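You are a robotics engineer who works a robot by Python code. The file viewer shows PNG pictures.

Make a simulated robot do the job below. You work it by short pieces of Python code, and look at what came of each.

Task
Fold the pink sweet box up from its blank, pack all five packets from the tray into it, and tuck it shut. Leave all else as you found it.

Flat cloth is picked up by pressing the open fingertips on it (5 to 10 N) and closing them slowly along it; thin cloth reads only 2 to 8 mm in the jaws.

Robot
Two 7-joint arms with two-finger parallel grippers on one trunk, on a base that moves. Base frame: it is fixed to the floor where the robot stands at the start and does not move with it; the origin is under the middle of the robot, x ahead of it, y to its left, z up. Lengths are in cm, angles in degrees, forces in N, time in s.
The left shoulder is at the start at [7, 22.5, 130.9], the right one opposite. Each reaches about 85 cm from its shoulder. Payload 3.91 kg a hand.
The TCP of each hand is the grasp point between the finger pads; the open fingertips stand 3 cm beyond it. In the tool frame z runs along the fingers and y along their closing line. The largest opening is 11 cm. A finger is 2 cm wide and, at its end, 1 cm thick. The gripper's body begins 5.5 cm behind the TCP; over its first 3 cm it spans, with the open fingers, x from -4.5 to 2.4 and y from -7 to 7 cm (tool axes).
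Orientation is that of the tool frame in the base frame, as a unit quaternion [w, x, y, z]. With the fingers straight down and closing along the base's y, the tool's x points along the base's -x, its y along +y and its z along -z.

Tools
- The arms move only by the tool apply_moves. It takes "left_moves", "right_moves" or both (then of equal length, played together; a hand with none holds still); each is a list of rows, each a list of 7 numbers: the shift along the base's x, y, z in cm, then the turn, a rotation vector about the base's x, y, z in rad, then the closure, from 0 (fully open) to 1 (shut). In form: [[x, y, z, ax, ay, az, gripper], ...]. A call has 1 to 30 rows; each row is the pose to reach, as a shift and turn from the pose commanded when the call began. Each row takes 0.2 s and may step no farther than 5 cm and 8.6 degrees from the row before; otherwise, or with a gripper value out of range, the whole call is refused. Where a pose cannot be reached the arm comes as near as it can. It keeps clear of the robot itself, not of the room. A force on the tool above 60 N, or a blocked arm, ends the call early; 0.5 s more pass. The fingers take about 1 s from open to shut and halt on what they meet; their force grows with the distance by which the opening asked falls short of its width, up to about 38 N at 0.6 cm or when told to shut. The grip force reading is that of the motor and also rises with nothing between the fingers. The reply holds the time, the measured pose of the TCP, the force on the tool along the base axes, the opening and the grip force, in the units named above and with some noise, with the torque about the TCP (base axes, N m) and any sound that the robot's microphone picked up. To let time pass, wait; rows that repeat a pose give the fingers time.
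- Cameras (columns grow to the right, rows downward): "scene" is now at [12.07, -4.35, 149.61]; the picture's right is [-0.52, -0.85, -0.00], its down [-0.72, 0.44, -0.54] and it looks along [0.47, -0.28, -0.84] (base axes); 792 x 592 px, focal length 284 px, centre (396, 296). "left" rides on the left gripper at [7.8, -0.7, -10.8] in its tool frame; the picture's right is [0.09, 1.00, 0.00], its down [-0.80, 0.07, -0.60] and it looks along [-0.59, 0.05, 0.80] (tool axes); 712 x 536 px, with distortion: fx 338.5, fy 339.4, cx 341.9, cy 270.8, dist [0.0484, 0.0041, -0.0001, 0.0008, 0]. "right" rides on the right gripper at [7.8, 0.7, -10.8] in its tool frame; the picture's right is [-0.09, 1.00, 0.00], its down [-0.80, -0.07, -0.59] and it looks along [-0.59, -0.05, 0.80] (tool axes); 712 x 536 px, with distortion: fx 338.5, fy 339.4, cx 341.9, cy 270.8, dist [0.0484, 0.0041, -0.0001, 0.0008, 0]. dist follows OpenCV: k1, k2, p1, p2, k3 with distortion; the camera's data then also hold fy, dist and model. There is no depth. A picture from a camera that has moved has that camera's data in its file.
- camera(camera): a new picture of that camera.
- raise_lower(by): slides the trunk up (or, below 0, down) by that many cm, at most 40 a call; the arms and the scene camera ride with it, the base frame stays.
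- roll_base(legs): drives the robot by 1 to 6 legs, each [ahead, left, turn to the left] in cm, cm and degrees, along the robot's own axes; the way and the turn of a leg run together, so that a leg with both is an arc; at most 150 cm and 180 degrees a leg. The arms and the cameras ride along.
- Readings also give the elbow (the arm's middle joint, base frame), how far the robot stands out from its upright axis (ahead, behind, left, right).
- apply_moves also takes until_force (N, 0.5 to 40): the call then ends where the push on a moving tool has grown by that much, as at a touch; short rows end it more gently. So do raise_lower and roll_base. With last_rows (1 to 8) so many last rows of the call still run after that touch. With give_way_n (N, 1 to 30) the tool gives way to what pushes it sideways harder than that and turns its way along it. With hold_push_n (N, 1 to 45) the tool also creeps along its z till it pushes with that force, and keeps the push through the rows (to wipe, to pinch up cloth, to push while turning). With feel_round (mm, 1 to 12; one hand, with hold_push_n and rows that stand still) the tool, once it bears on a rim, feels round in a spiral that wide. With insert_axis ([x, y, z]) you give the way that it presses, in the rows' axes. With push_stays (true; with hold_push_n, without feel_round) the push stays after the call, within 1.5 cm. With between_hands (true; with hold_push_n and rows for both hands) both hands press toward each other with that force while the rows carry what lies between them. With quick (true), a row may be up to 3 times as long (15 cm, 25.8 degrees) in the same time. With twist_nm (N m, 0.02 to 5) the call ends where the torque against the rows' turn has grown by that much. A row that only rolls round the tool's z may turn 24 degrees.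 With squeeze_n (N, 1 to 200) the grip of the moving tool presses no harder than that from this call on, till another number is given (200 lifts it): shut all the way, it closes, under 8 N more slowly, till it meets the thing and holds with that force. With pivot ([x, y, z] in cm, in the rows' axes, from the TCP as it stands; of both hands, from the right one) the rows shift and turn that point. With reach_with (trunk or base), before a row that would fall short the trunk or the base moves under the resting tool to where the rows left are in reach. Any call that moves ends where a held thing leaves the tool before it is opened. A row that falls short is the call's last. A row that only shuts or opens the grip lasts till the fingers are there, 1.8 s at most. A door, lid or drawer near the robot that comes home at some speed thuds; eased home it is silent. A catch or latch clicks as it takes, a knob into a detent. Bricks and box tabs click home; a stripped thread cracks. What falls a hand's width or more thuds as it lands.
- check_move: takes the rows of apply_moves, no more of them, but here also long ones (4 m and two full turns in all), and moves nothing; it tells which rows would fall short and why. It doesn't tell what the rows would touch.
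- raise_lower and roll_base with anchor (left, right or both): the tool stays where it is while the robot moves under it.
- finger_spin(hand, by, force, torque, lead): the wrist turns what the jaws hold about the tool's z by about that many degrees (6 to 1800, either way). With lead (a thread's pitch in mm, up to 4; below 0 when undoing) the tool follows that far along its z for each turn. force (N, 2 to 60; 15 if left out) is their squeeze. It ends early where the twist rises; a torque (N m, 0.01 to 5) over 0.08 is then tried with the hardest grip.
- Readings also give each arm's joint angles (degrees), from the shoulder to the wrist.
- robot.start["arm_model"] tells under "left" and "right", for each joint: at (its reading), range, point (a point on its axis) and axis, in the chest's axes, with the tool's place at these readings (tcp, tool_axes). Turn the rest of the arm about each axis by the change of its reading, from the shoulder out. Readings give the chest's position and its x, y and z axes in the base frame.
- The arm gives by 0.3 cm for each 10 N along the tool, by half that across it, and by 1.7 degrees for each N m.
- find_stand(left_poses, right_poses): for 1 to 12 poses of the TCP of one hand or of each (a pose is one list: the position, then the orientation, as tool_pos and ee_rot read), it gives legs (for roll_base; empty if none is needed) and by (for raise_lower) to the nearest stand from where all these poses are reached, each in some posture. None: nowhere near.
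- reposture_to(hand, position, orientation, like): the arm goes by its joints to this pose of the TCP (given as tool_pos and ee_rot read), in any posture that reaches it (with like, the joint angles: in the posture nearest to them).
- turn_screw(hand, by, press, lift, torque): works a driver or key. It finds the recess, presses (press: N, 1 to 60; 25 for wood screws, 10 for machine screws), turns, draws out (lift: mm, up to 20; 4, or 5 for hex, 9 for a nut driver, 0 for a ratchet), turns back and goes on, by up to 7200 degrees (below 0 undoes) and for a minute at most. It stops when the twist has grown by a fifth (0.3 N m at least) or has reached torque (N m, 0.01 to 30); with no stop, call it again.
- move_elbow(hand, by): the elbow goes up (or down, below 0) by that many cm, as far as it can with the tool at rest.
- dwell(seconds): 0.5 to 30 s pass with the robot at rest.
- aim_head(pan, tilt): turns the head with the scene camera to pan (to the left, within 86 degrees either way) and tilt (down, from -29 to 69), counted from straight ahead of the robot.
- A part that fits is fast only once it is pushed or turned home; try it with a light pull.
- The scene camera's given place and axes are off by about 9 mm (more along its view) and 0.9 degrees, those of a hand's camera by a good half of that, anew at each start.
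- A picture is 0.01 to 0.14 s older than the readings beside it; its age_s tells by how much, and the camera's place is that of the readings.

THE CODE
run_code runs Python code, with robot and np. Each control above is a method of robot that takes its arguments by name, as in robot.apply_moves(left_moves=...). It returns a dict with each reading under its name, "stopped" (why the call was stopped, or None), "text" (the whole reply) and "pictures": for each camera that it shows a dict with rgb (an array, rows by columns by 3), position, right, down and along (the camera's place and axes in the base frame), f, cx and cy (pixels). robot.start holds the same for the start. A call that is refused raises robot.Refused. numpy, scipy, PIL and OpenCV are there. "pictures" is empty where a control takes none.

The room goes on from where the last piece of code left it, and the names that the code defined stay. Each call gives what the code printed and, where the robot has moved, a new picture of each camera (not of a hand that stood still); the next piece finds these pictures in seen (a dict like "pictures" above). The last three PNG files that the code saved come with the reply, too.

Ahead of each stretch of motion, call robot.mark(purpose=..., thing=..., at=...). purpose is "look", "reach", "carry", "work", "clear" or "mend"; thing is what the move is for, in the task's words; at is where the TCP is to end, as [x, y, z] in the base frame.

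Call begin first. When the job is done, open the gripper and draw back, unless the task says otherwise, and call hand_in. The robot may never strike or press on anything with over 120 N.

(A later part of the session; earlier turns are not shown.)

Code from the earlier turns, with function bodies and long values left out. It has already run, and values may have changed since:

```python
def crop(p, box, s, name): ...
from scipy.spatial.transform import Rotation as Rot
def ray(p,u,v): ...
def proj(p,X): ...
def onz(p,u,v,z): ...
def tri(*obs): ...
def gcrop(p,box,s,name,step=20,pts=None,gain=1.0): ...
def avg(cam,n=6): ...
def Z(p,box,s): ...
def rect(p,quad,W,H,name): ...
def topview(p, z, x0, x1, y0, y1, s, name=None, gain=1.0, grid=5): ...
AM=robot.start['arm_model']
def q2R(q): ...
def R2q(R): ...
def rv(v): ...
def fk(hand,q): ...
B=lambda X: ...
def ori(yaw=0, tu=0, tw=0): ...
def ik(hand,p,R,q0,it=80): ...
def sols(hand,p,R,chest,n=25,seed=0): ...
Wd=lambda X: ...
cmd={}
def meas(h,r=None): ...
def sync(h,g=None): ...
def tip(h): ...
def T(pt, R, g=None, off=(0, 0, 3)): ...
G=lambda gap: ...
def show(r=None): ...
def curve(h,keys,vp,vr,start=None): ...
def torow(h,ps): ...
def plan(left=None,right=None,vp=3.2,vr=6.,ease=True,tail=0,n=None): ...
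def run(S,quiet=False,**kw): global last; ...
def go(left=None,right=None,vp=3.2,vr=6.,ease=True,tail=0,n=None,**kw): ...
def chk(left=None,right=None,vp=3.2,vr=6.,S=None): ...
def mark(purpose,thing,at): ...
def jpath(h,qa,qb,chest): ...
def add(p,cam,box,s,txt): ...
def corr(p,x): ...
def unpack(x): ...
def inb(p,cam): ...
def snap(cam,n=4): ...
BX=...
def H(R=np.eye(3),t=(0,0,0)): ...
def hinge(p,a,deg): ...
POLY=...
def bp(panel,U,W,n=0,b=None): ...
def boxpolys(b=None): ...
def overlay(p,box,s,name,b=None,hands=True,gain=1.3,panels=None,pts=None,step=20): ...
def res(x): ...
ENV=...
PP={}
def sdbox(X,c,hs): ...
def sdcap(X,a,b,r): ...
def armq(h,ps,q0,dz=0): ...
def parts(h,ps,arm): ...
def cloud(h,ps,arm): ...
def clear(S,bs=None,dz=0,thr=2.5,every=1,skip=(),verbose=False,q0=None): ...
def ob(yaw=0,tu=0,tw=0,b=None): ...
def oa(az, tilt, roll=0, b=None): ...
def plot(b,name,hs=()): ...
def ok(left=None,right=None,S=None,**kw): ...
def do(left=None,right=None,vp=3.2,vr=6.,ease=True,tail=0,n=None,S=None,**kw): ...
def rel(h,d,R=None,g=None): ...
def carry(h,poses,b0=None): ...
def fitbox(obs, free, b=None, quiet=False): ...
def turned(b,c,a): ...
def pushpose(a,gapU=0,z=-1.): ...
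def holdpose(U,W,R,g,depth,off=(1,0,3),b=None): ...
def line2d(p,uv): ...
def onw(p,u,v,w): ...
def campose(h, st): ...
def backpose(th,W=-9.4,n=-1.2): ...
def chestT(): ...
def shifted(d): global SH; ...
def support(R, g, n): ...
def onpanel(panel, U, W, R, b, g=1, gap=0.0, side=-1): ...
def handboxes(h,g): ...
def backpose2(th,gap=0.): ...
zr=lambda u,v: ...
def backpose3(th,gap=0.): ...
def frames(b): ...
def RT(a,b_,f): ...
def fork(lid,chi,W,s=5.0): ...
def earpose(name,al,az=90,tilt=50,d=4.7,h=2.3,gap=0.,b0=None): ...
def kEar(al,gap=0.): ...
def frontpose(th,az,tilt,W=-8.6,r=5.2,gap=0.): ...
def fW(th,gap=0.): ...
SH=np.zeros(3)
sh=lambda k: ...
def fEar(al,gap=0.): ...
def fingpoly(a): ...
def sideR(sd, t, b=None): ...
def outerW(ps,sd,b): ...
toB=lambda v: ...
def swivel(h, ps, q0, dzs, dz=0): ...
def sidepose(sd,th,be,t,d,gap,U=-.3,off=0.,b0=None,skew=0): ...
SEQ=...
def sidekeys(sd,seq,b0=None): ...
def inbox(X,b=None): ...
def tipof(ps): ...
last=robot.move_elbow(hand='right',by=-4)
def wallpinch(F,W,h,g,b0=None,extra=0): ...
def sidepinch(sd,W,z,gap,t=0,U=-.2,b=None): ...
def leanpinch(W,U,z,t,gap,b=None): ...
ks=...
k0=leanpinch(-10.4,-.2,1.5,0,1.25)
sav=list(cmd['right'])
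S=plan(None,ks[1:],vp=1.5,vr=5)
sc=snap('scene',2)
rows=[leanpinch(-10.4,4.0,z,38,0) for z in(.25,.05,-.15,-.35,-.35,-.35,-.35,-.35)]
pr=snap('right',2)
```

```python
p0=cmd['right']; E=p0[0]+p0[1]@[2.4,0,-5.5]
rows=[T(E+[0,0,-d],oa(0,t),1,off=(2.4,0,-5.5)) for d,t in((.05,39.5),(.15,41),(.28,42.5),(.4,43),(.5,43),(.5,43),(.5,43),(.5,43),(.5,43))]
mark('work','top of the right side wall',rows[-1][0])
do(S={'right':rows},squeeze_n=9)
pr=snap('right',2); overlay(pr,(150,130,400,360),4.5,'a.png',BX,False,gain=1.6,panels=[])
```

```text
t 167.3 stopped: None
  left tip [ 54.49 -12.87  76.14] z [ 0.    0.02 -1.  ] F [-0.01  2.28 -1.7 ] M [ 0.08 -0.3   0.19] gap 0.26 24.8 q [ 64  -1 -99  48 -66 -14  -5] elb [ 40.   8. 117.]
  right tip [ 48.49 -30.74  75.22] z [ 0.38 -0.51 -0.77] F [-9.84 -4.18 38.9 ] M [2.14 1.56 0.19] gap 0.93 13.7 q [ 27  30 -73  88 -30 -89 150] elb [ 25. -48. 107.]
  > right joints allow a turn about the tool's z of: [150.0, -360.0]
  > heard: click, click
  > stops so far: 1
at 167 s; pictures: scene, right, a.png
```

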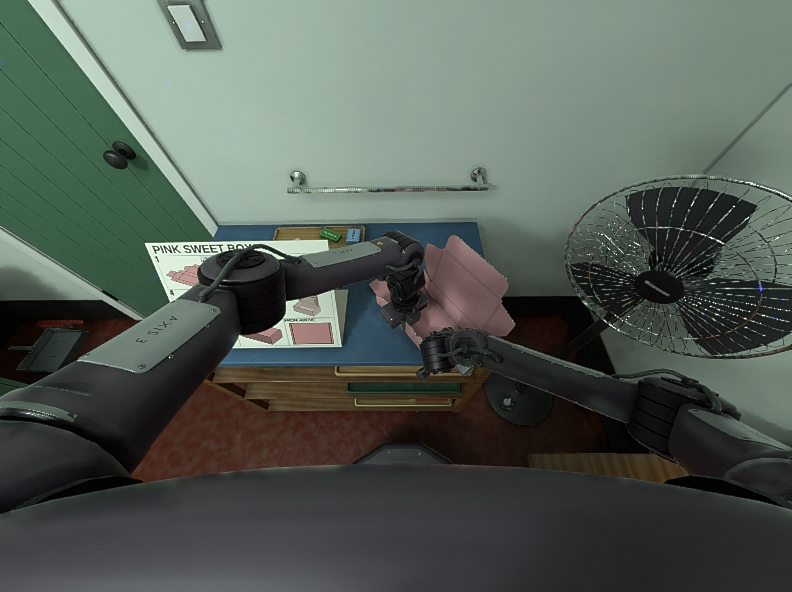

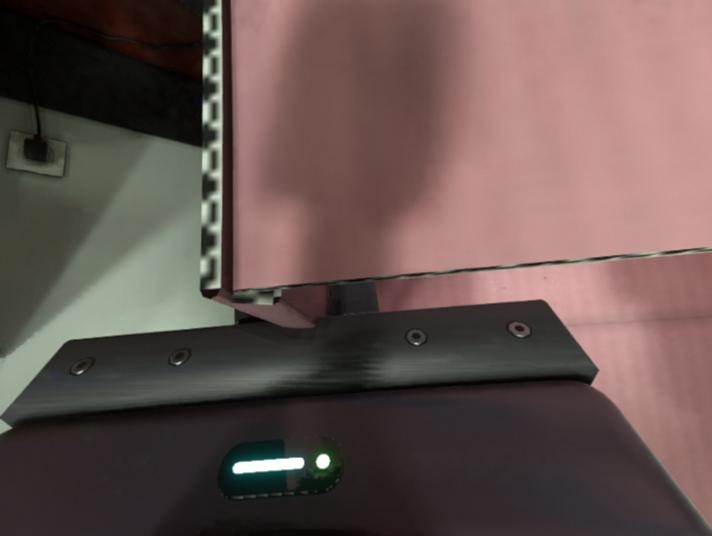

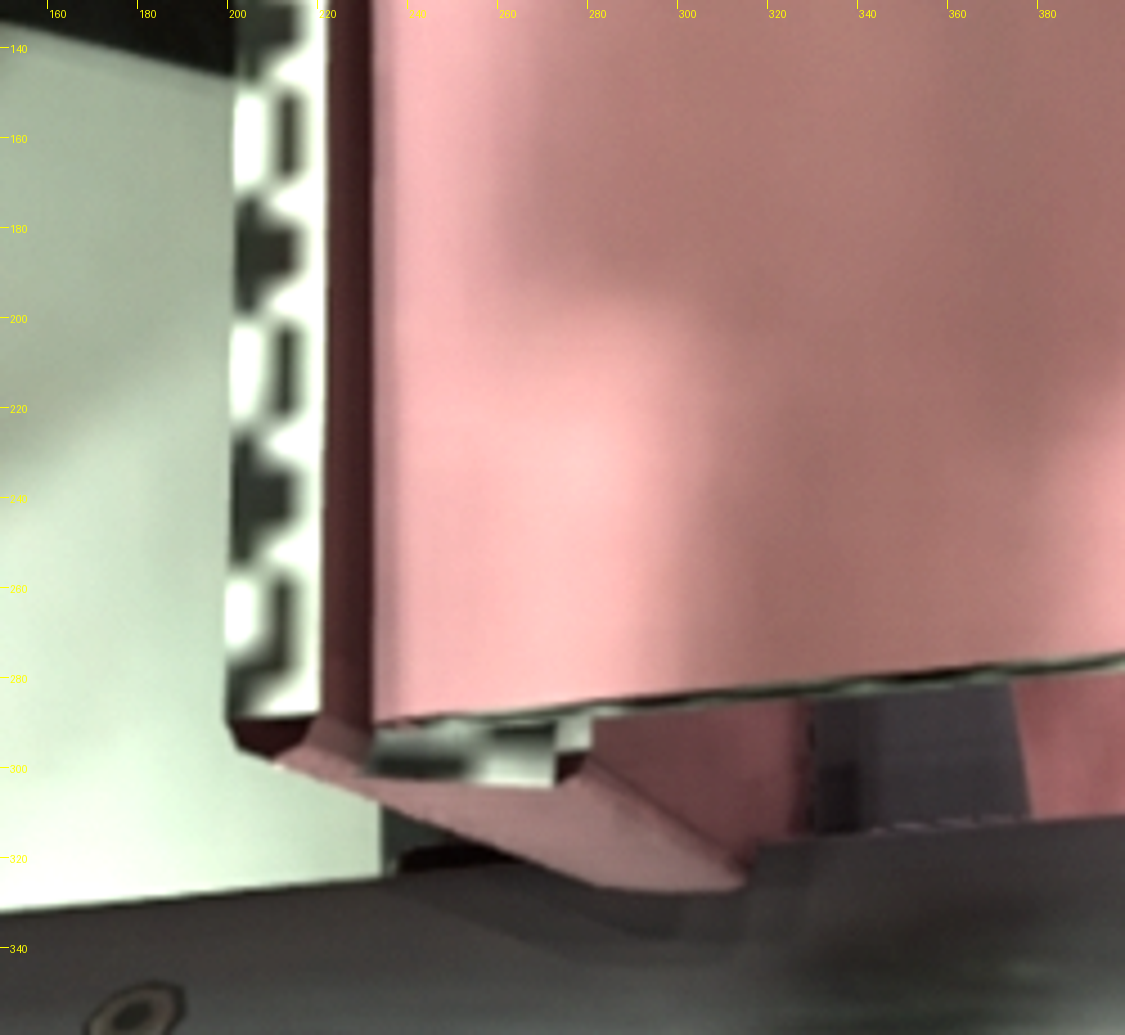

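```python
BX.update(K=88,F=90,sR=88,iR=92)
sc=snap('scene',2); overlay(sc,(350,220,540,420),5.5,'c.png',BX,False)
CM0={h:list(cmd[h]) for h in cmd}; BX0=dict(BX)
def restore():
    global SH
    for h in cmd: cmd[h]=list(CM0[h])
    BX.update(BX0); SH=np.zeros(3)
pm,Rm=meas('right'); print(inbox(pm+3*Rm[:,2]),np.degrees(np.arccos(-Rm[2,2])))
for tgt in[(55.5,-27,40),(55,-26,45)]:
  for sh in(0,5):
    restore(); print('=====',tgt,sh)
    cmd['right']=[pm,Rm,1]; q=shifted([sh,0,0])
    path=[(54.6,-24,-42),(55,-26,-15),(55.3,tgt[1],15),tgt]
    rk=carry('right',path)
    B2=dict(BX,u=tgt[0],w=tgt[1],yaw=tgt[2])
    e0,_=earpose('eKL',-19,-110,50,4.7,2.1,0,B2)
    lk=[rel('left',[0,0,8]),(np.array([42,-2,88.]),RT(cmd['left'][1],e0[1],.5),1),(e0[0]+[0,0,6],e0[1],1),e0]
    S=plan(lk,rk); q=clear(S,B2,thr=3,q0=q,skip=tuple(POLY)+('bench',))
    BX.update(B2); cmd['right']=list(rk[-1][:2])+[1]; cmd['left']=list(e0)
    ek=[earpose('eKL',al,az,50,4.7,2.1) for al,az in((-19,-110),(15,-108),(50,-100),(85,-90),(120,-74),(158,-58))]
    q=clear({'left':[k[0] for k in ek]},[k[1] for k in ek],q0=q,thr=2.5,skip=('eKL',))
    SQL=[(th,be,t,d,sk*.3,U,gp) for th,be,t,d,sk,U,gp in SEQ]
    kl=sidekeys('L',SQL,dict(BX,eKL=90,eFL=90))
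    for a in np.linspace(0,1,8): q['left']=armq('left',(ek[-1][0][0]*(1-a)+kl[0][0][0]*a,RT(ek[-1][0][1],kl[0][0][1],a),0),q['left'])[0]
    ex=[leanpinch(10.4,U,z,t,1) for U,z,t in((-.2,1.7,0),(2,2,20),(4.3,1.2,42))]
    q=clear({'left':[k[0] for k in kl]+ex},[k[1] for k in kl]+[dict(kl[-1][1],sL=90,iL=90)]*3,q0=q,thr=2.5,skip=('iL','oL','sL','eFL','eKL'))
restore()
```

```text
[  4.07 -10.21   0.94] 39.230424041876475
===== (55.5, -27, 40) 0
left margin (-67, 'j3', 18) q end [  63.  -14. -147.   12.  -51.   81.  -19.]
     sheet {'cam': (0.7, 11), 'brk': (3.0, 11), 'body': (3.5, 13), 'wrist': (2.9, 12), 'j6': (1.2, 18)}
right margin (12, 'j3', 18) q end [  72.   35. -135.   65.    7.    6.   95.]
left margin (-122, 'j4', 4) q end [  19.  -23.   81.    2.  -52.    5. -108.]
     F {'body': (0.6, 5)}
     bench {'j6': (-1.5, 3), 'j5': (2.3, 3)}
     benchside {'j6': (0.6, 3)}
     dL {'body': (1.0, 5)}
     eFL {'body': (0.6, 5), 'wrist': (2.5, 5), 'cam': (2.0, 5), 'j6': (1.0, 5)}
     iL {'j6': (-3.6, 4)}
     oL {'j6': (0.8, 5)}
     sL {'j6': (0.3, 5)}
     sheet {'body': (1.0, 0), 'wrist': (1.2, 0), 'cam': (1.6, 0), 'brk': (2.9, 0), 'j6': (-4.2, 0), 'j5': (-0.9, 0), 'fore': (0.0, 0)}
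left margin (-179, 'j4', 6) q end [ 44. -15. -91.  42. -53. -78. 171.]
     F {'body': (2.3, 19), 'wrist': (2.3, 19), 'cam': (2.3, 19)}
     base {'tip': (0.6, 19)}
     bench {'j6': (-0.9, 5), 'tip': (0.7, 19)}
     benchside {'j6': (1.1, 5)}
     dL {'j6': (1.2, 9)}
     lid {'j6': (0.3, 12)}
     sheet {'j6': (-2.1, 6), 'j5': (-1.4, 7), 'fore': (-0.6, 7)}
     tuck {'j6': (-3.5, 10), 'j5': (0.5, 12), 'fore': (1.4, 12)}
===== (55.5, -27, 40) 5
left margin (-44, 'j3', 18) q end [  63.  -14. -147.   17.  -58.   79.  -25.]
     sheet {'cam': (0.7, 11), 'brk': (3.0, 11), 'body': (3.5, 13), 'wrist': (2.9, 12), 'j6': (2.8, 12)}
right margin (0, 'j3', 17) q end [  77.   37. -147.   76.   14.   -2.   97.]
left margin (-134, 'j4', 3) q end [ 13. -23.  53.   2. -55.  32. -96.]
     F {'body': (0.6, 5)}
     bench {'j6': (-2.0, 3), 'j5': (0.3, 2), 'fore': (1.6, 2)}
     benchside {'j6': (-1.6, 3), 'j5': (2.4, 2)}
     dL {'body': (1.0, 5)}
     eFL {'body': (0.6, 5), 'wrist': (2.5, 5), 'cam': (2.0, 5), 'j6': (-0.4, 5)}
     iL {'j6': (-1.7, 4), 'j5': (1.7, 5)}
     oL {'j6': (0.2, 5)}
     sL {'j6': (-0.1, 5)}
     sheet {'body': (1.0, 0), 'wrist': (1.2, 0), 'cam': (1.6, 0), 'brk': (2.9, 0), 'j6': (-4.4, 0), 'j5': (-3.3, 0), 'fore': (-2.3, 0)}
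left margin (-196, 'j4', 6) q end [ 37. -10. -87.  53. -53. -89. 172.]
     F {'body': (2.3, 19), 'wrist': (2.3, 19), 'cam': (2.3, 19)}
     base {'tip': (0.6, 19)}
     bench {'j6': (-2.8, 6), 'j5': (0.1, 6), 'fore': (0.8, 6), 'tip': (0.7, 19)}
     benchside {'j6': (-0.8, 6), 'j5': (2.0, 6)}
     dL {'j6': (1.2, 11)}
     lid {'j6': (-0.5, 11)}
     sheet {'j6': (-4.0, 7), 'j5': (-3.6, 8), 'fore': (-2.7, 8)}
     tuck {'j6': (-3.6, 11), 'j5': (-0.2, 17), 'fore': (1.5, 17)}
===== (55, -26, 45) 0
left margin (-57, 'j3', 19) q end [  63.  -13. -147.   14.  -55.   80.  -23.]
     sheet {'cam': (1.0, 12), 'brk': (2.9, 12), 'j6': (1.0, 19), 'body': (3.3, 14), 'wrist': (2.9, 13)}
right margin (11, 'j3', 19) q end [  72.   33. -136.   63.    7.    9.   92.]
left margin (-130, 'j4', 3) q end [  16.  -23.   75.    2.  -58.   15. -107.]
     F {'body': (0.6, 5)}
     bench {'j6': (-1.2, 2)}
     benchside {'j6': (1.0, 2)}
     dL {'body': (1.0, 5)}
     eFL {'body': (0.6, 5), 'wrist': (2.5, 5), 'cam': (2.0, 5), 'j6': (1.6, 5)}
     iL {'j6': (-2.6, 5)}
     oL {'j6': (1.4, 5)}
     sL {'j6': (0.9, 5)}
     sheet {'body': (1.3, 0), 'wrist': (3.6, 0), 'j6': (-3.0, 0), 'j5': (0.2, 0), 'fore': (1.2, 0)}
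left margin (-193, 'j4', 6) q end [ 41. -14. -86.  43. -52. -84. 171.]
     F {'body': (2.3, 19), 'wrist': (2.3, 19), 'cam': (2.3, 19)}
     base {'tip': (0.6, 19)}
     bench {'j6': (-0.9, 6), 'j5': (2.4, 6), 'tip': (0.7, 19)}
     benchside {'j6': (0.9, 6)}
     dL {'j6': (1.3, 12)}
     lid {'j6': (-0.3, 12)}
     sheet {'j6': (-2.7, 7), 'j5': (-0.5, 7), 'fore': (0.4, 7)}
     tuck {'j6': (-4.5, 10), 'j5': (0.3, 17), 'fore': (1.8, 12)}
===== (55, -26, 45) 5
left margin (-35, 'j3', 19) q end [  69.   -8. -147.   33.  -42.   74.  -10.]
     sheet {'cam': (1.0, 12), 'brk': (2.9, 12), 'body': (3.3, 14), 'wrist': (2.9, 13), 'j6': (2.5, 14)}
right margin (0, 'j3', 19) q end [  77.   35. -147.   75.   14.    1.   95.]
left margin (34, 'j2', 5) q end [  9.  11. -77.  81.  45. -39.  27.]
     F {'body': (0.6, 5)}
     dL {'body': (1.0, 5)}
     eFL {'body': (0.6, 5), 'wrist': (2.5, 5), 'cam': (2.0, 5)}
     sheet {'body': (1.3, 0), 'wrist': (3.6, 0)}
left margin (17, 'j2', 16) q end [ 32.  -4. -91.  63.   0. -96. 128.]
     F {'body': (2.3, 19), 'wrist': (2.3, 19), 'cam': (2.3, 19)}
     base {'tip': (0.6, 19)}
     bench {'tip': (0.7, 19)}
at 167 s; pictures: c.png
```

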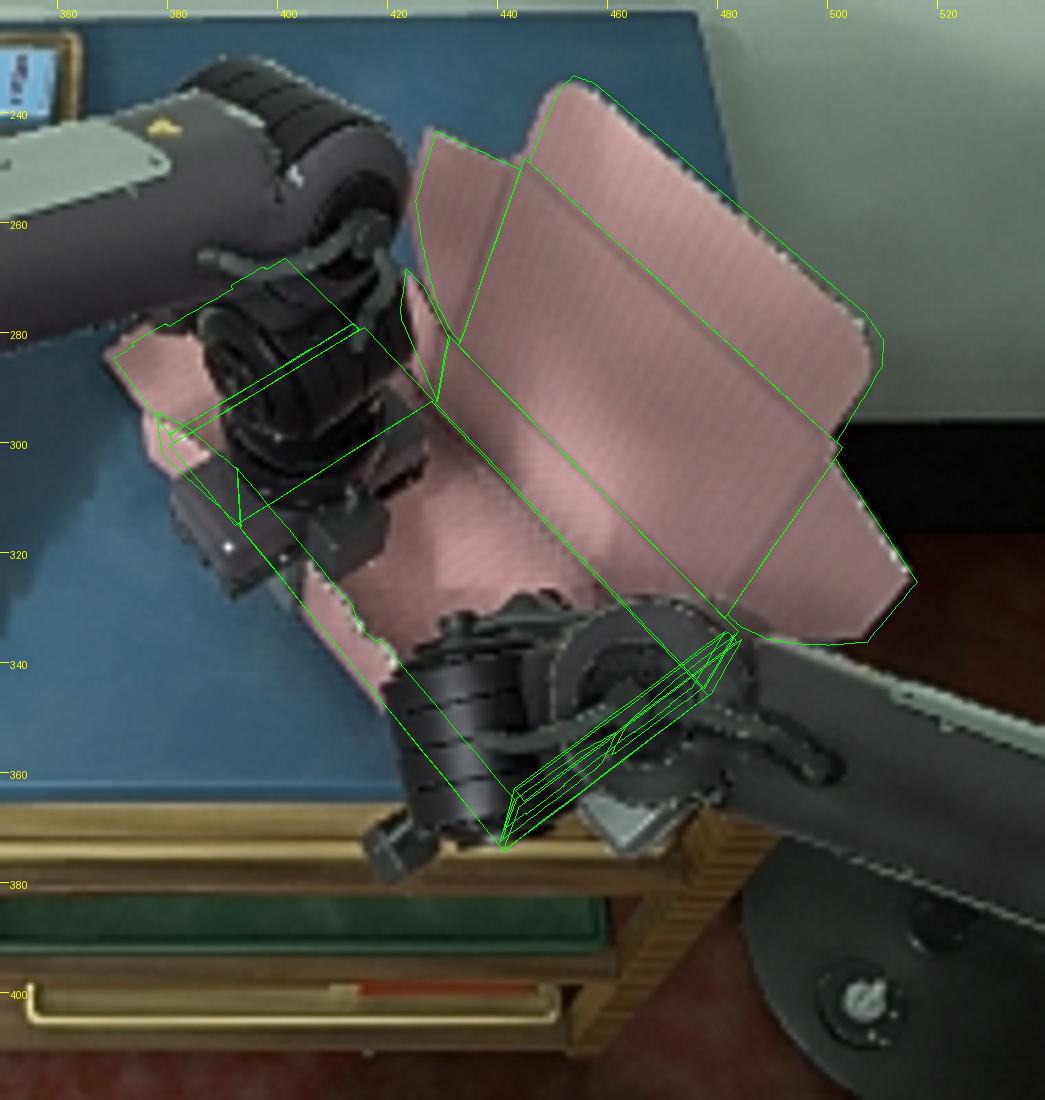

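```python
def handclear(h,ps,b,skip=(),env=('sheet',)):
    M=frames(b); E={k:(PP[k]@M[k].T)[:,:3] for k in PP if k not in skip}; E.update({k:ENV[k] for k in env})
    out=[]
    for n,fn in parts(h,ps,None):
        for k,X in E.items(): out.append((round(float(fn(X).min()),1),n,k))
    return sorted(out)
B2=dict(BX,u=56,w=-26,yaw=55); BX.update(B2)
for name,als,extra in(('eKL',(-19,20,55,90,125,160),{}),('eFL',(-8,20,55,90,125,160),{'eKL':90})):
    for al in als:
        res=[]
        for az in range(-130,-39,8):
            for t in(36,42,48,54):
                ps,b=earpose(name,al,az,t,4.7,2.1,0,dict(BX,**extra))
                hc=handclear('left',ps,b,skip=('base','oL','sL','iL','oR','sR','iR','eFR','eKR','dR','tuck'))
                hc=[x for x in hc if not(x[2]==name and x[1] in('tip',))]
                sc_=[(x[0]+(1.0 if x[2]==name else .6 if x[1] in('tip','fing') else 0),)+x for x in hc]
                res.append((min(sc_)[0],az,t,min(sc_)[1:]))
        res.sort(reverse=True); print(name,al,[(round(r[0],1),)+r[1:] for r in res[:5]])
restore()
```

```text
eKL -19 [(1.1, -130, 54, (0.1, 'fing', 'eKL')), (1.1, -130, 48, (0.1, 'fing', 'eKL')), (1.1, -130, 42, (0.1, 'fing', 'eKL')), (1.0, -122, 54, (-0.0, 'fing', 'eKL')), (1.0, -122, 48, (-0.0, 'fing', 'eKL'))]
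eKL 20 [(1.9, -130, 54, (0.9, 'fing', 'eKL')), (1.8, -130, 48, (0.8, 'fing', 'eKL')), (1.7, -122, 54, (0.7, 'fing', 'eKL')), (1.6, -114, 54, (0.6, 'fing', 'eKL')), (1.6, -122, 48, (0.6, 'fing', 'eKL'))]
eKL 55 [(2.2, -114, 54, (1.2, 'fing', 'eKL')), (2.1, -106, 54, (1.1, 'fing', 'eKL')), (2.1, -114, 48, (1.1, 'fing', 'eKL')), (2.1, -122, 54, (2.1, 'knob', 'dL')), (2.0, -106, 48, (1.0, 'fing', 'eKL'))]
eKL 90 [(2.4, -90, 54, (1.4, 'fing', 'eKL')), (2.3, -82, 54, (1.3, 'fing', 'eKL')), (2.2, -82, 48, (1.2, 'fing', 'eKL')), (2.1, -74, 48, (1.1, 'fing', 'eKL')), (2.0, -98, 54, (2.0, 'body', 'dL'))]
eKL 125 [(1.5, -58, 36, (1.5, 'body', 'F')), (1.3, -42, 36, (1.3, 'body', 'F')), (1.3, -50, 36, (1.3, 'body', 'F')), (1.2, -74, 54, (1.2, 'body', 'eFL')), (1.1, -82, 54, (1.1, 'body', 'dL'))]
eKL 160 [(1.7, -42, 36, (1.7, 'body', 'dL')), (0.9, -50, 36, (0.9, 'body', 'dL')), (0.8, -50, 42, (0.8, 'cam', 'eFL')), (0.7, -58, 48, (0.7, 'body', 'dL')), (0.6, -42, 42, (0.6, 'cam', 'eFL'))]
eFL -8 [(1.5, -42, 54, (0.5, 'fing', 'eFL')), (1.5, -42, 48, (0.5, 'fing', 'eFL')), (1.4, -42, 42, (0.4, 'fing', 'eFL')), (1.4, -42, 36, (0.4, 'fing', 'eFL')), (1.3, -50, 54, (0.3, 'fing', 'eFL'))]
eFL 20 [(2.1, -42, 54, (1.1, 'fing', 'eFL')), (1.9, -42, 48, (0.9, 'fing', 'eFL')), (1.9, -50, 54, (0.9, 'fing', 'eFL')), (1.8, -42, 42, (0.8, 'fing', 'eFL')), (1.8, -50, 48, (0.8, 'fing', 'eFL'))]
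eFL 55 [(2.4, -50, 54, (1.4, 'fing', 'eFL')), (2.4, -58, 54, (1.4, 'fing', 'eFL')), (2.3, -50, 48, (1.3, 'fing', 'eFL')), (2.3, -58, 48, (1.3, 'fing', 'eFL')), (2.3, -66, 54, (1.3, 'fing', 'eFL'))]
eFL 90 [(2.0, -106, 54, (1.4, 'fing', 'eKL')), (1.9, -58, 54, (0.9, 'fing', 'eFL')), (1.9, -66, 54, (1.3, 'tip', 'eKL')), (1.9, -66, 48, (0.9, 'fing', 'eFL')), (1.9, -66, 42, (0.9, 'fing', 'eFL'))]
eFL 125 [(1.7, -90, 54, (1.1, 'fing', 'eKL')), (1.6, -82, 54, (0.6, 'fing', 'eFL')), (1.6, -82, 48, (0.6, 'fing', 'eFL')), (1.6, -82, 42, (0.6, 'fing', 'eFL')), (1.6, -90, 48, (1.0, 'fing', 'eKL'))]
eFL 160 [(1.4, -106, 42, (0.4, 'fing', 'eFL')), (1.4, -114, 36, (0.4, 'fing', 'eFL')), (1.3, -98, 54, (0.3, 'fing', 'eFL')), (1.3, -98, 48, (0.3, 'fing', 'eFL')), (1.3, -106, 48, (1.3, 'body', 'eKL'))]
at 167 s; pictures: none, as the robot has not moved
```

```python
def sidepose(sd,th,be,t,d,gap,U=-.3,off=0.,b0=None,skew=0,lean=0):
    b=dict(b0 or BX); sg=1 if sd=='L' else -1
    b['o'+sd]=th; b['s'+sd]=be/2; b['i'+sd]=be/2
    R,s=sideR(sd,t,b); R=rv([0,0,np.radians(sg*skew)])@R@rv([0,-np.radians(lean),0]); M=frames(b)['i'+sd]; P=fingpoly(gap/2)
    pts=np.vstack([np.c_[np.full(len(P),x),s*P[:,0],P[:,1]] for x in(-.9,0,.9)])-[0,s*(gap/2+.5),3]
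    loc=pts@R.T@M[:3,:3]; rad=d+sg*loc[:,1]
    n=-(loc[rad<=6.2,2].max()+.15+off)
    X=(M@[U,sg*(17.8+d),n,1])[:3]
    return T(X,R,G(gap),off=(0,s*(gap/2+.5),3)),b
# th, beta, tilt, d, U, gap, lean
SQL=[(0,0,48,4.6,0,5,0),(10,0,48,4.5,0,5,0),(22,0,48,4.4,.2,5,0),(35,1,48,4.4,.6,5,0),(48,2,47,4.4,1.2,5,2),(62,3,46,4.5,2,5,5),(76,4,45,4.6,2.8,5,9),(90,6,44,4.7,3.4,5,14),(92,22,42,4.6,3.8,5,19),(92,40,39,4.5,4,5,24),(92,58,35,4.2,4,5,29),(91,75,30,4.0,4,5,33),(91,90,25,4.0,4,5,37),(90,103,19,4.2,4,5,40),(90,116,13,4.5,4,5,41),(90,127,7,4.8,4,5,42),(90,136,2,5.0,4,5,42)]
def sideL(b0): return [sidepose('L',th,be,t,d,gp,U,0,b0,0,ln) for th,be,t,d,U,gp,ln in SQL]
EK=((-19,-116,50),(20,-112,50),(55,-100,49),(90,-80,45),(125,-58,38),(160,-45,36))
EF=((-8,-66,50),(20,-66,50),(55,-70,50),(90,-80,50),(125,-88,48),(160,-102,43))
def dense(h,keys,start,**kw):
    sv=cmd[h]; cmd[h]=list(start); S=plan(**{h:keys},**kw)[h]; cmd[h]=sv; return S
def track(h,seq,q,dz=0):
    lim=np.array(AM[h]['range']); mq=(999,); el=[]
    for i,ps in enumerate(seq):
        q,e,pts,ax=armq(h,ps,q,dz); m=np.minimum(q-lim[:,0],lim[:,1]-q); el.append(pts[3])
        if m.min()-e*10<mq[0]: mq=(round(m.min()-e*10),'j%d'%(m.argmin()+1),i)
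    return q,mq,np.array(el)
for tgt in[(55.5,-26,48),(56,-26,56),(56,-25,64)]:
  for sh in(0,4,7.7):
    restore(); cmd['right']=[pm,Rm,1]; q=shifted([sh,0,0])
    rk=carry('right',[(54.6,-24,-42),(55,-26,-15),(55.3,tgt[1],15),tgt]); Sr=plan(None,rk)['right']
    o=[]
    for de in(0,-4):
        qq,mq,el=track('right',Sr,swivel('right',cmd['right'],q['right'],[de])[de][0]); o.append((de,mq,el[-1].round().tolist(),int(qq[2])))
    print('==',tgt,sh,'R',o)
    BX.update(u=tgt[0],w=tgt[1],yaw=tgt[2])
    ek=[earpose('eKL',al,az,t,4.7,2.1)[0] for al,az,t in EK]; ef=[earpose('eFL',al,az,t,4.7,2.1)[0] for al,az,t in EF]; kl=[k[0] for k in sideL(BX)]
    sb=T([44,-3,84],RT(cmd['left'][1],ek[0][1],.5),1)
    s1=dense('left',[rel('left',[0,0,8]),sb],cmd['left']); q1,m1,_=track('left',s1,q['left'])
    for de in(0,-6,-12):
        q2=swivel('left',sb,q1,[de])[de][0]; st=sb; out=[]
        for part in(ek,ef,kl+[leanpinch(10.4,4,1,42,0)]):
            q2,mq,el=track('left',dense('left',part,st),q2); st=part[-1]; out.append(mq)
        print('     L',de,m1,out,q2.round())
restore()
```

```text
== (55.5, -26, 48) 0 R [(0, (11, 'j3', 19), [37.0, -48.0, 121.0], -136), (-4, (13, 'j5', 0), [28.0, -48.0, 109.0], -44)]
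     L 0 (8, 'j5', 3) [(24, 'j2', 22), (24, 'j5', 4), (4, 'j2', 38)] [ 27. -19. -86.  36.  53. -83.  76.]
     L -6 (8, 'j5', 3) [(13, 'j2', 22), (16, 'j2', 0), (0, 'j2', 38)] [ 26. -23. -82.  31.  60. -77.  68.]
     L -12 (8, 'j5', 3) [(0, 'j2', 22), (2, 'j2', 0), (0, 'j2', 38)] [ 26. -23. -82.  31.  60. -77.  68.]
== (55.5, -26, 48) 4 R [(0, (0, 'j3', 18), [41.0, -49.0, 123.0], -146), (-4, (0, 'j3', 19), [41.0, -49.0, 123.0], -147)]
     L 0 (6, 'j5', 2) [(25, 'j2', 22), (16, 'j5', 4), (-3, 'j2', 33)] [ 22. -22. -88.  35.  72. -81.  61.]
     L -6 (6, 'j5', 2) [(13, 'j2', 22), (16, 'j2', 0), (-3, 'j2', 33)] [ 22. -22. -88.  35.  72. -81.  61.]
     L -12 (6, 'j5', 2) [(0, 'j2', 22), (3, 'j2', 0), (-3, 'j2', 33)] [ 22. -22. -88.  35.  72. -81.  61.]
== (55.5, -26, 48) 7.7 R [(0, (0, 'j3', 19), [44.0, -51.0, 124.0], -147), (-4, (0, 'j3', 19), [44.0, -51.0, 124.0], -147)]
     L 0 (5, 'j5', 2) [(25, 'j2', 22), (11, 'j5', 4), (-23, 'j2', 35)] [  23.  -19. -101.   41.   77.  -92.   63.]
     L -6 (5, 'j5', 2) [(12, 'j2', 22), (15, 'j2', 0), (-23, 'j2', 35)] [  23.  -19. -101.   41.   77.  -92.   63.]
     L -12 (5, 'j5', 2) [(0, 'j2', 22), (3, 'j2', 0), (-23, 'j2', 35)] [  23.  -19. -101.   41.   77.  -92.   63.]
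== (56, -26, 56) 0 R [(0, (10, 'j3', 21), [37.0, -46.0, 120.0], -137), (-4, (13, 'j5', 0), [31.0, -46.0, 111.0], -49)]
     L 0 (7, 'j5', 3) [(18, 'j2', 23), (17, 'j5', 4), (0, 'j2', 38)] [ 29. -23. -85.  31.  42. -87.  92.]
     L -6 (7, 'j5', 3) [(7, 'j2', 23), (8, 'j2', 0), (0, 'j2', 38)] [ 29. -23. -85.  31.  42. -87.  92.]
     L -12 (7, 'j5', 3) [(0, 'j2', 23), (1, 'j2', 0), (0, 'j2', 38)] [ 29. -23. -85.  31.  42. -87.  92.]
== (56, -26, 56) 4 R [(0, (0, 'j3', 20), [42.0, -48.0, 123.0], -146), (-4, (0, 'j3', 20), [42.0, -48.0, 123.0], -146)]
     L 0 (6, 'j5', 3) [(19, 'j2', 23), (10, 'j5', 4), (-15, 'j2', 32)] [ 26. -23. -92.  34.  59. -91.  81.]
     L -6 (6, 'j5', 3) [(6, 'j2', 23), (8, 'j2', 0), (-15, 'j2', 32)] [ 26. -23. -92.  34.  59. -91.  81.]
     L -12 (6, 'j5', 3) [(0, 'j2', 23), (1, 'j2', 0), (-15, 'j2', 32)] [ 26. -23. -92.  34.  59. -91.  81.]
== (56, -26, 56) 7.7 R [(0, (0, 'j3', 21), [44.0, -50.0, 124.0], -147), (-4, (0, 'j3', 21), [44.0, -50.0, 124.0], -147)]
     L 0 (5, 'j5', 3) [(18, 'j5', 23), (5, 'j5', 3), (-35, 'j2', 34)] [ 24. -23. -99.  35.  70. -95.  74.]
     L -6 (5, 'j5', 3) [(5, 'j2', 23), (7, 'j2', 0), (-35, 'j2', 34)] [ 24. -23. -99.  35.  70. -95.  74.]
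     L -12 (5, 'j5', 3) [(0, 'j2', 23), (2, 'j2', 0), (-35, 'j2', 34)] [ 24. -23. -99.  35.  70. -95.  74.]
== (56, -25, 64) 0 R [(0, (9, 'j3', 22), [38.0, -44.0, 119.0], -138), (-4, (13, 'j5', 0), [34.0, -43.0, 112.0], -55)]
     L 0 (8, 'j5', 3) [(13, 'j2', 24), (10, 'j2', 2), (-7, 'j2', 30)] [ 31. -23. -83.  32.  27. -93. 111.]
     L -6 (8, 'j5', 3) [(1, 'j2', 24), (1, 'j2', 0), (-7, 'j2', 30)] [ 31. -23. -83.  32.  27. -93. 111.]
     L -12 (8, 'j5', 3) [(0, 'j2', 24), (0, 'j2', 0), (-7, 'j2', 30)] [ 31. -23. -83.  32.  27. -93. 111.]
== (56, -25, 64) 4 R [(0, (0, 'j3', 21), [42.0, -46.0, 122.0], -146), (-4, (0, 'j3', 22), [42.0, -46.0, 122.0], -147)]
     L 0 (6, 'j5', 2) [(13, 'j2', 24), (5, 'j5', 4), (-24, 'j2', 31)] [ 27. -23. -91.  34.  48. -96.  96.]
     L -6 (6, 'j5', 2) [(1, 'j2', 24), (1, 'j2', 1), (-24, 'j2', 31)] [ 27. -23. -91.  34.  48. -96.  96.]
     L -12 (6, 'j5', 2) [(0, 'j2', 24), (0, 'j2', 0), (-24, 'j2', 31)] [ 27. -23. -91.  34.  48. -96.  96.]
== (56, -25, 64) 7.7 R [(0, (0, 'j3', 21), [45.0, -48.0, 123.0], -146), (-4, (0, 'j3', 21), [45.0, -48.0, 123.0], -146)]
     L 0 (5, 'j5', 2) [(9, 'j5', 24), (2, 'j5', 3), (-44, 'j2', 33)] [  25.  -23.  -98.   36.   61. -101.   88.]
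     L -6 (5, 'j5', 2) [(0, 'j2', 24), (0, 'j2', 0), (-44, 'j2', 33)] [  25.  -23.  -98.   36.   61. -101.   88.]
     L -12 (5, 'j5', 2) [(0, 'j2', 24), (0, 'j2', 0), (-44, 'j2', 33)] [  25.  -23.  -98.   36.   61. -101.   88.]
at 167 s; pictures: none, as the robot has not moved
```

```python
restore()
TG=(55.5,-25.5,47); B2=dict(BX,u=TG[0],w=TG[1],yaw=TG[2])
Rr=oa(0,39.3); un=(pm,Rr,1)
print(np.degrees(Rot.from_matrix(Rr@Rm.T).as_rotvec()))
cmd['right']=list(un)
path=[(54.6,-23.8,-46),(55,-25.5,-18),(55.3,-25.8,14),TG]
rk=[(k[0]+[0,0,z],k[1],1) for k,z in zip(carry('right',path),(.4,.6,.6,.0))]
e0=earpose('eKL',*EK[0],4.7,2.1,0,B2)[0]
lup=(CM0['left'][0]+[0,0,6.5],CM0['left'][1],G(3))
sb=T(bp('base',8.5,25,8,B2),e0[1],1)
cmd['left']=list(lup)
lk=[T([46,-7,87],RT(lup[1],e0[1],.25),1),T([42,-3,85],RT(lup[1],e0[1],.7),1),sb]
S2=plan(lk,rk,vp=2.6,vr=5); N=len(S2['left'])
restore()
S1={'left':[(CM0['left'][0],CM0['left'][1],G(3))]*3+[(CM0['left'][0]+[0,0,z],CM0['left'][1],G(3)) for z in(1,3.5,6.5)],
    'right':[(CM0['right'][0]*(1-a)+pm*a,RT(CM0['right'][1],Rr,a),1) for a in(.35,.7,1,1,1,1)]}
S={h:S1[h]+S2[h] for h in cmd}
X0=np.linalg.inv(H(Rr,pm))@frames(BX)['base']
def boxof(ps,X0,b=None):
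    M=H(ps[1],ps[0])@X0; return dict(b or BX,u=M[0,3],w=M[1,3],z=M[2,3],yaw=np.degrees(np.arctan2(M[1,0],M[0,0])))
bs=[BX]*6+[boxof(p,X0) for p in S2['right']]
q=clear(S,bs,thr=3,skip=('bench','iR','oR','sR','eFR','eKR','base'))
print(N,'max w of blank',max(max(P[:,1].max() for P in boxpolys(b).values()) for b in bs), ok(S=S))
```

```text
[-0.53  0.61 -0.01]
left margin (-5, 'j3', 29) q end [  75.   -5. -147.   40.  -72.   72.  -42.]
     dL {'body': (1.2, 29)}
     other {'knob': (4.4, 2)}
     sheet {'cam': (0.2, 23), 'brk': (1.7, 25), 'j6': (-0.1, 29), 'wrist': (0.2, 29), 'j5': (4.7, 27), 'body': (3.3, 29)}
     tuck {'j5': (2.5, 28)}
right margin (13, 'j3', 29) q end [  71.   32. -134.   61.    5.   10.   90.]
     F {'body': (1.6, 0), 'wrist': (1.5, 0), 'cam': (2.4, 29), 'brk': (2.5, 0)}
     other {'body': (4.4, 2)}
24 max w of blank -0.6777253593448584 True
at 167 s; pictures: scene
```

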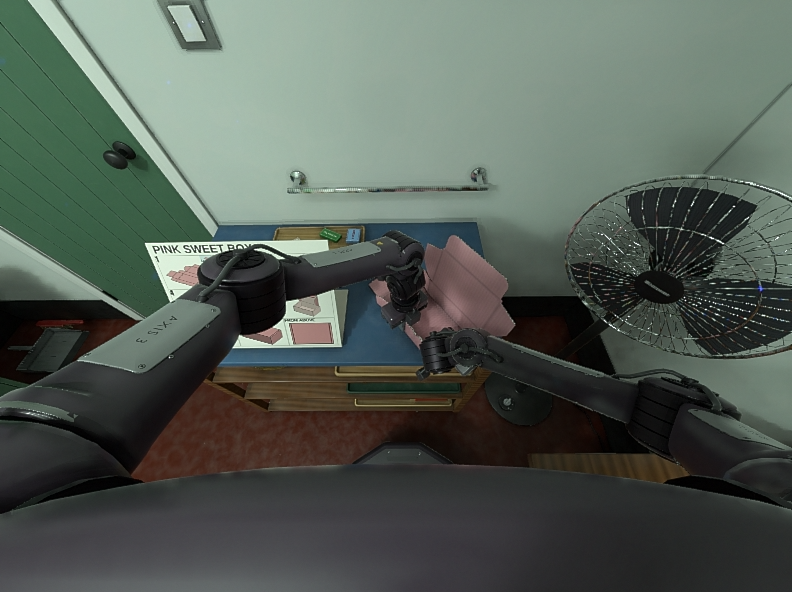

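```python
def earpose(name,al,az=90,tilt=50,d=4.7,h=2.3,gap=0.,b0=None):
    b=dict(b0 or BX); b[name]=al; su=1 if name[1]=='K' else -1; sw=1 if name[2]=='L' else -1
    return onpanel(name,su*(6.6+h),sw*(10.45+d),oa(az,tilt,0,b),b,gap=gap),b
restore()
e0=earpose('eKL',*EK[0],4.7,2.1,0,B2)[0]
sb=T(bp('base',7.5,24.5,8,B2),e0[1],1)
cmd['right']=list(un); cmd['left']=list(lup)
lk=[T([46,-8,86],RT(lup[1],e0[1],.2),1),T([42,-5,85],RT(lup[1],e0[1],.65),1),sb]
S2=plan(lk,rk,vp=2.6,vr=5); restore()
S={h:S1[h]+S2[h] for h in cmd}
bs=[BX]*6+[boxof(p,X0) for p in S2['right']]
q=clear(S,bs,thr=3,skip=('bench','iR','oR','sR','eFR','eKR','base')); print(len(S['left']),ok(S=S))
BX.update(B2); cmd['right']=list(rk[-1]); cmd['left']=list(sb)
ek=[earpose('eKL',al,az,t,4.7,2.1) for al,az,t in EK]
q=clear({'left':[sb]+[k[0] for k in ek]},[BX]+[k[1] for k in ek],q0=q,thr=2.5,skip=('eKL',))
restore()
```

```text
left margin (8, 'j5', 10) q end [ 26.  62. -76. 108. -15.   1.  37.]
     other {'knob': (4.4, 2)}
right margin (13, 'j3', 29) q end [  71.   32. -134.   61.    5.   10.   90.]
     F {'body': (1.6, 0), 'wrist': (1.5, 0), 'cam': (2.4, 29), 'brk': (2.5, 0)}
     other {'body': (4.4, 2)}
30 True
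left margin (27, 'j2', 6) q end [ 21.   4. -73.  73.  31. -63.  47.]
     F {'body': (1.3, 5)}
     dL {'body': (1.4, 6)}
     eFL {'body': (1.3, 5), 'cam': (1.8, 6)}
     sheet {'body': (0.7, 1), 'wrist': (3.0, 1), 'cam': (3.5, 1)}
at 167 s; pictures: scene
```

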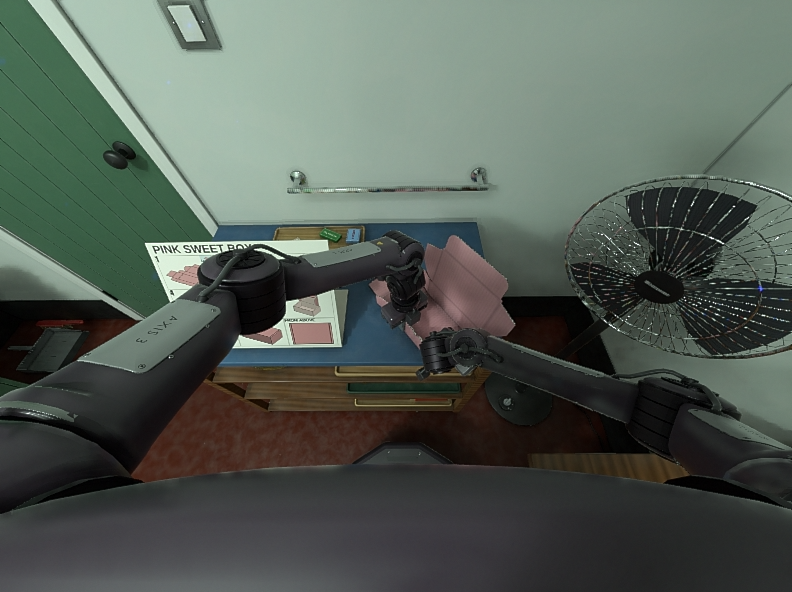

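```python
restore()
TG=(55,-26.5,50); B2=dict(BX,u=TG[0],w=TG[1],yaw=TG[2])
EK=((-19,-107,50),(20,-106,50),(55,-98,49),(90,-80,45),(125,-58,38),(160,-45,36))
e0=earpose('eKL',*EK[0],4.7,2.1,0,B2)[0]; print(handclear('left',e0,B2,skip=tuple(POLY))[:3])
sb=T(bp('base',7.5,24.5,8,B2),e0[1],1)
cmd['right']=list(un); cmd['left']=list(lup)
path=[(54.6,-23.8,-46),(54.8,-25.8,-17),(55,-26.4,16),TG]
rk=[(k[0]+[0,0,z],k[1],1) for k,z in zip(carry('right',path),(.4,.6,.6,.0))]
lk=[T([46,-8,86],RT(lup[1],e0[1],.2),1),T([42,-6,85],RT(lup[1],e0[1],.65),1),sb]
S2=plan(lk,rk,vp=2.6,vr=5); restore()
S={h:S1[h]+S2[h] for h in cmd}
bs=[BX]*6+[boxof(p,X0) for p in S2['right']]
q=clear(S,bs,thr=3,skip=('bench','iR','oR','sR','eFR','eKR','base')); assert ok(S=S)
mark('clear','front wall of the box',lup[0]); run(S1,squeeze_n=25)
if abs(last['right_contact_force'][2])<10 and not last['stopped']:
    mark('carry','box',rk[-1][0]); run(S2); BX.update(B2)
sc=snap('scene',2); overlay(sc,(330,200,600,440),4.5,'a.png',BX,False)
pl=snap('left',2); overlay(pl,(0,0,712,536),1.6,'b.png',BX,False)
```

```text
[(3.7, 'body', 'sheet'), (6.5, 'wrist', 'sheet'), (7.5, 'cam', 'sheet')]
left margin (8, 'j5', 8) q end [ 21.  62. -80. 114.  -1. -12.  40.]
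     other {'knob': (4.4, 2)}
right margin (12, 'j3', 30) q end [  71.   32. -135.   60.    6.   13.   88.]
     F {'body': (1.6, 0), 'wrist': (1.5, 0), 'cam': (2.4, 30), 'brk': (2.5, 0)}
     other {'body': (4.4, 2)}
t 168.9 stopped: None
  left tip [ 54.6  -13.12  82.86] z [-0.01  0.02 -1.  ] F [-0.39 -0.11  0.1 ] M [-0.01 -0.01 -0.02] gap 2.94 0.1 q [ 70   4 -94  61 -76 -16   2] elb [ 41.  11. 120.]
  right tip [ 48.68 -30.78  75.32] z [ 0.37 -0.51 -0.78] F [0.75 1.04 4.  ] M [ 0.33  0.12 -0.02] gap 0.9 24.7 q [ 26  30 -71  89 -30 -90 149] elb [ 25. -48. 107.]
  > left joints allow a turn about the tool's z of: [210.0, -180.0]
  > right joints allow a turn about the tool's z of: [120.0, -360.0]
  > stops so far: 1
t 175.0 stopped: None
  left tip [41.12 -5.04 82.24] z [ 0.41 -0.65 -0.64] F [-0.59  0.25  0.2 ] M [-0.02  0.    0.01] gap 0.01 12.3 q [ 28  63 -90 115   3 -12  42] elb [ 20.  37. 117.]
  right tip [ 65.67 -30.07  75.47] z [ 0.4   0.47 -0.79] F [-1.26  0.06  7.  ] M [-0.6   0.5  -0.15] gap 0.89 24.1 q [  68   36 -124   63   -3   11   80] elb [ 36. -51. 120.]
  > left joints allow a turn about the tool's z of: [230.0, -140.0]
  > right joints allow a turn about the tool's z of: [220.0, -270.0]
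  > stops so far: 1
at 175 s; pictures: scene, right, left, a.png, b.png
```

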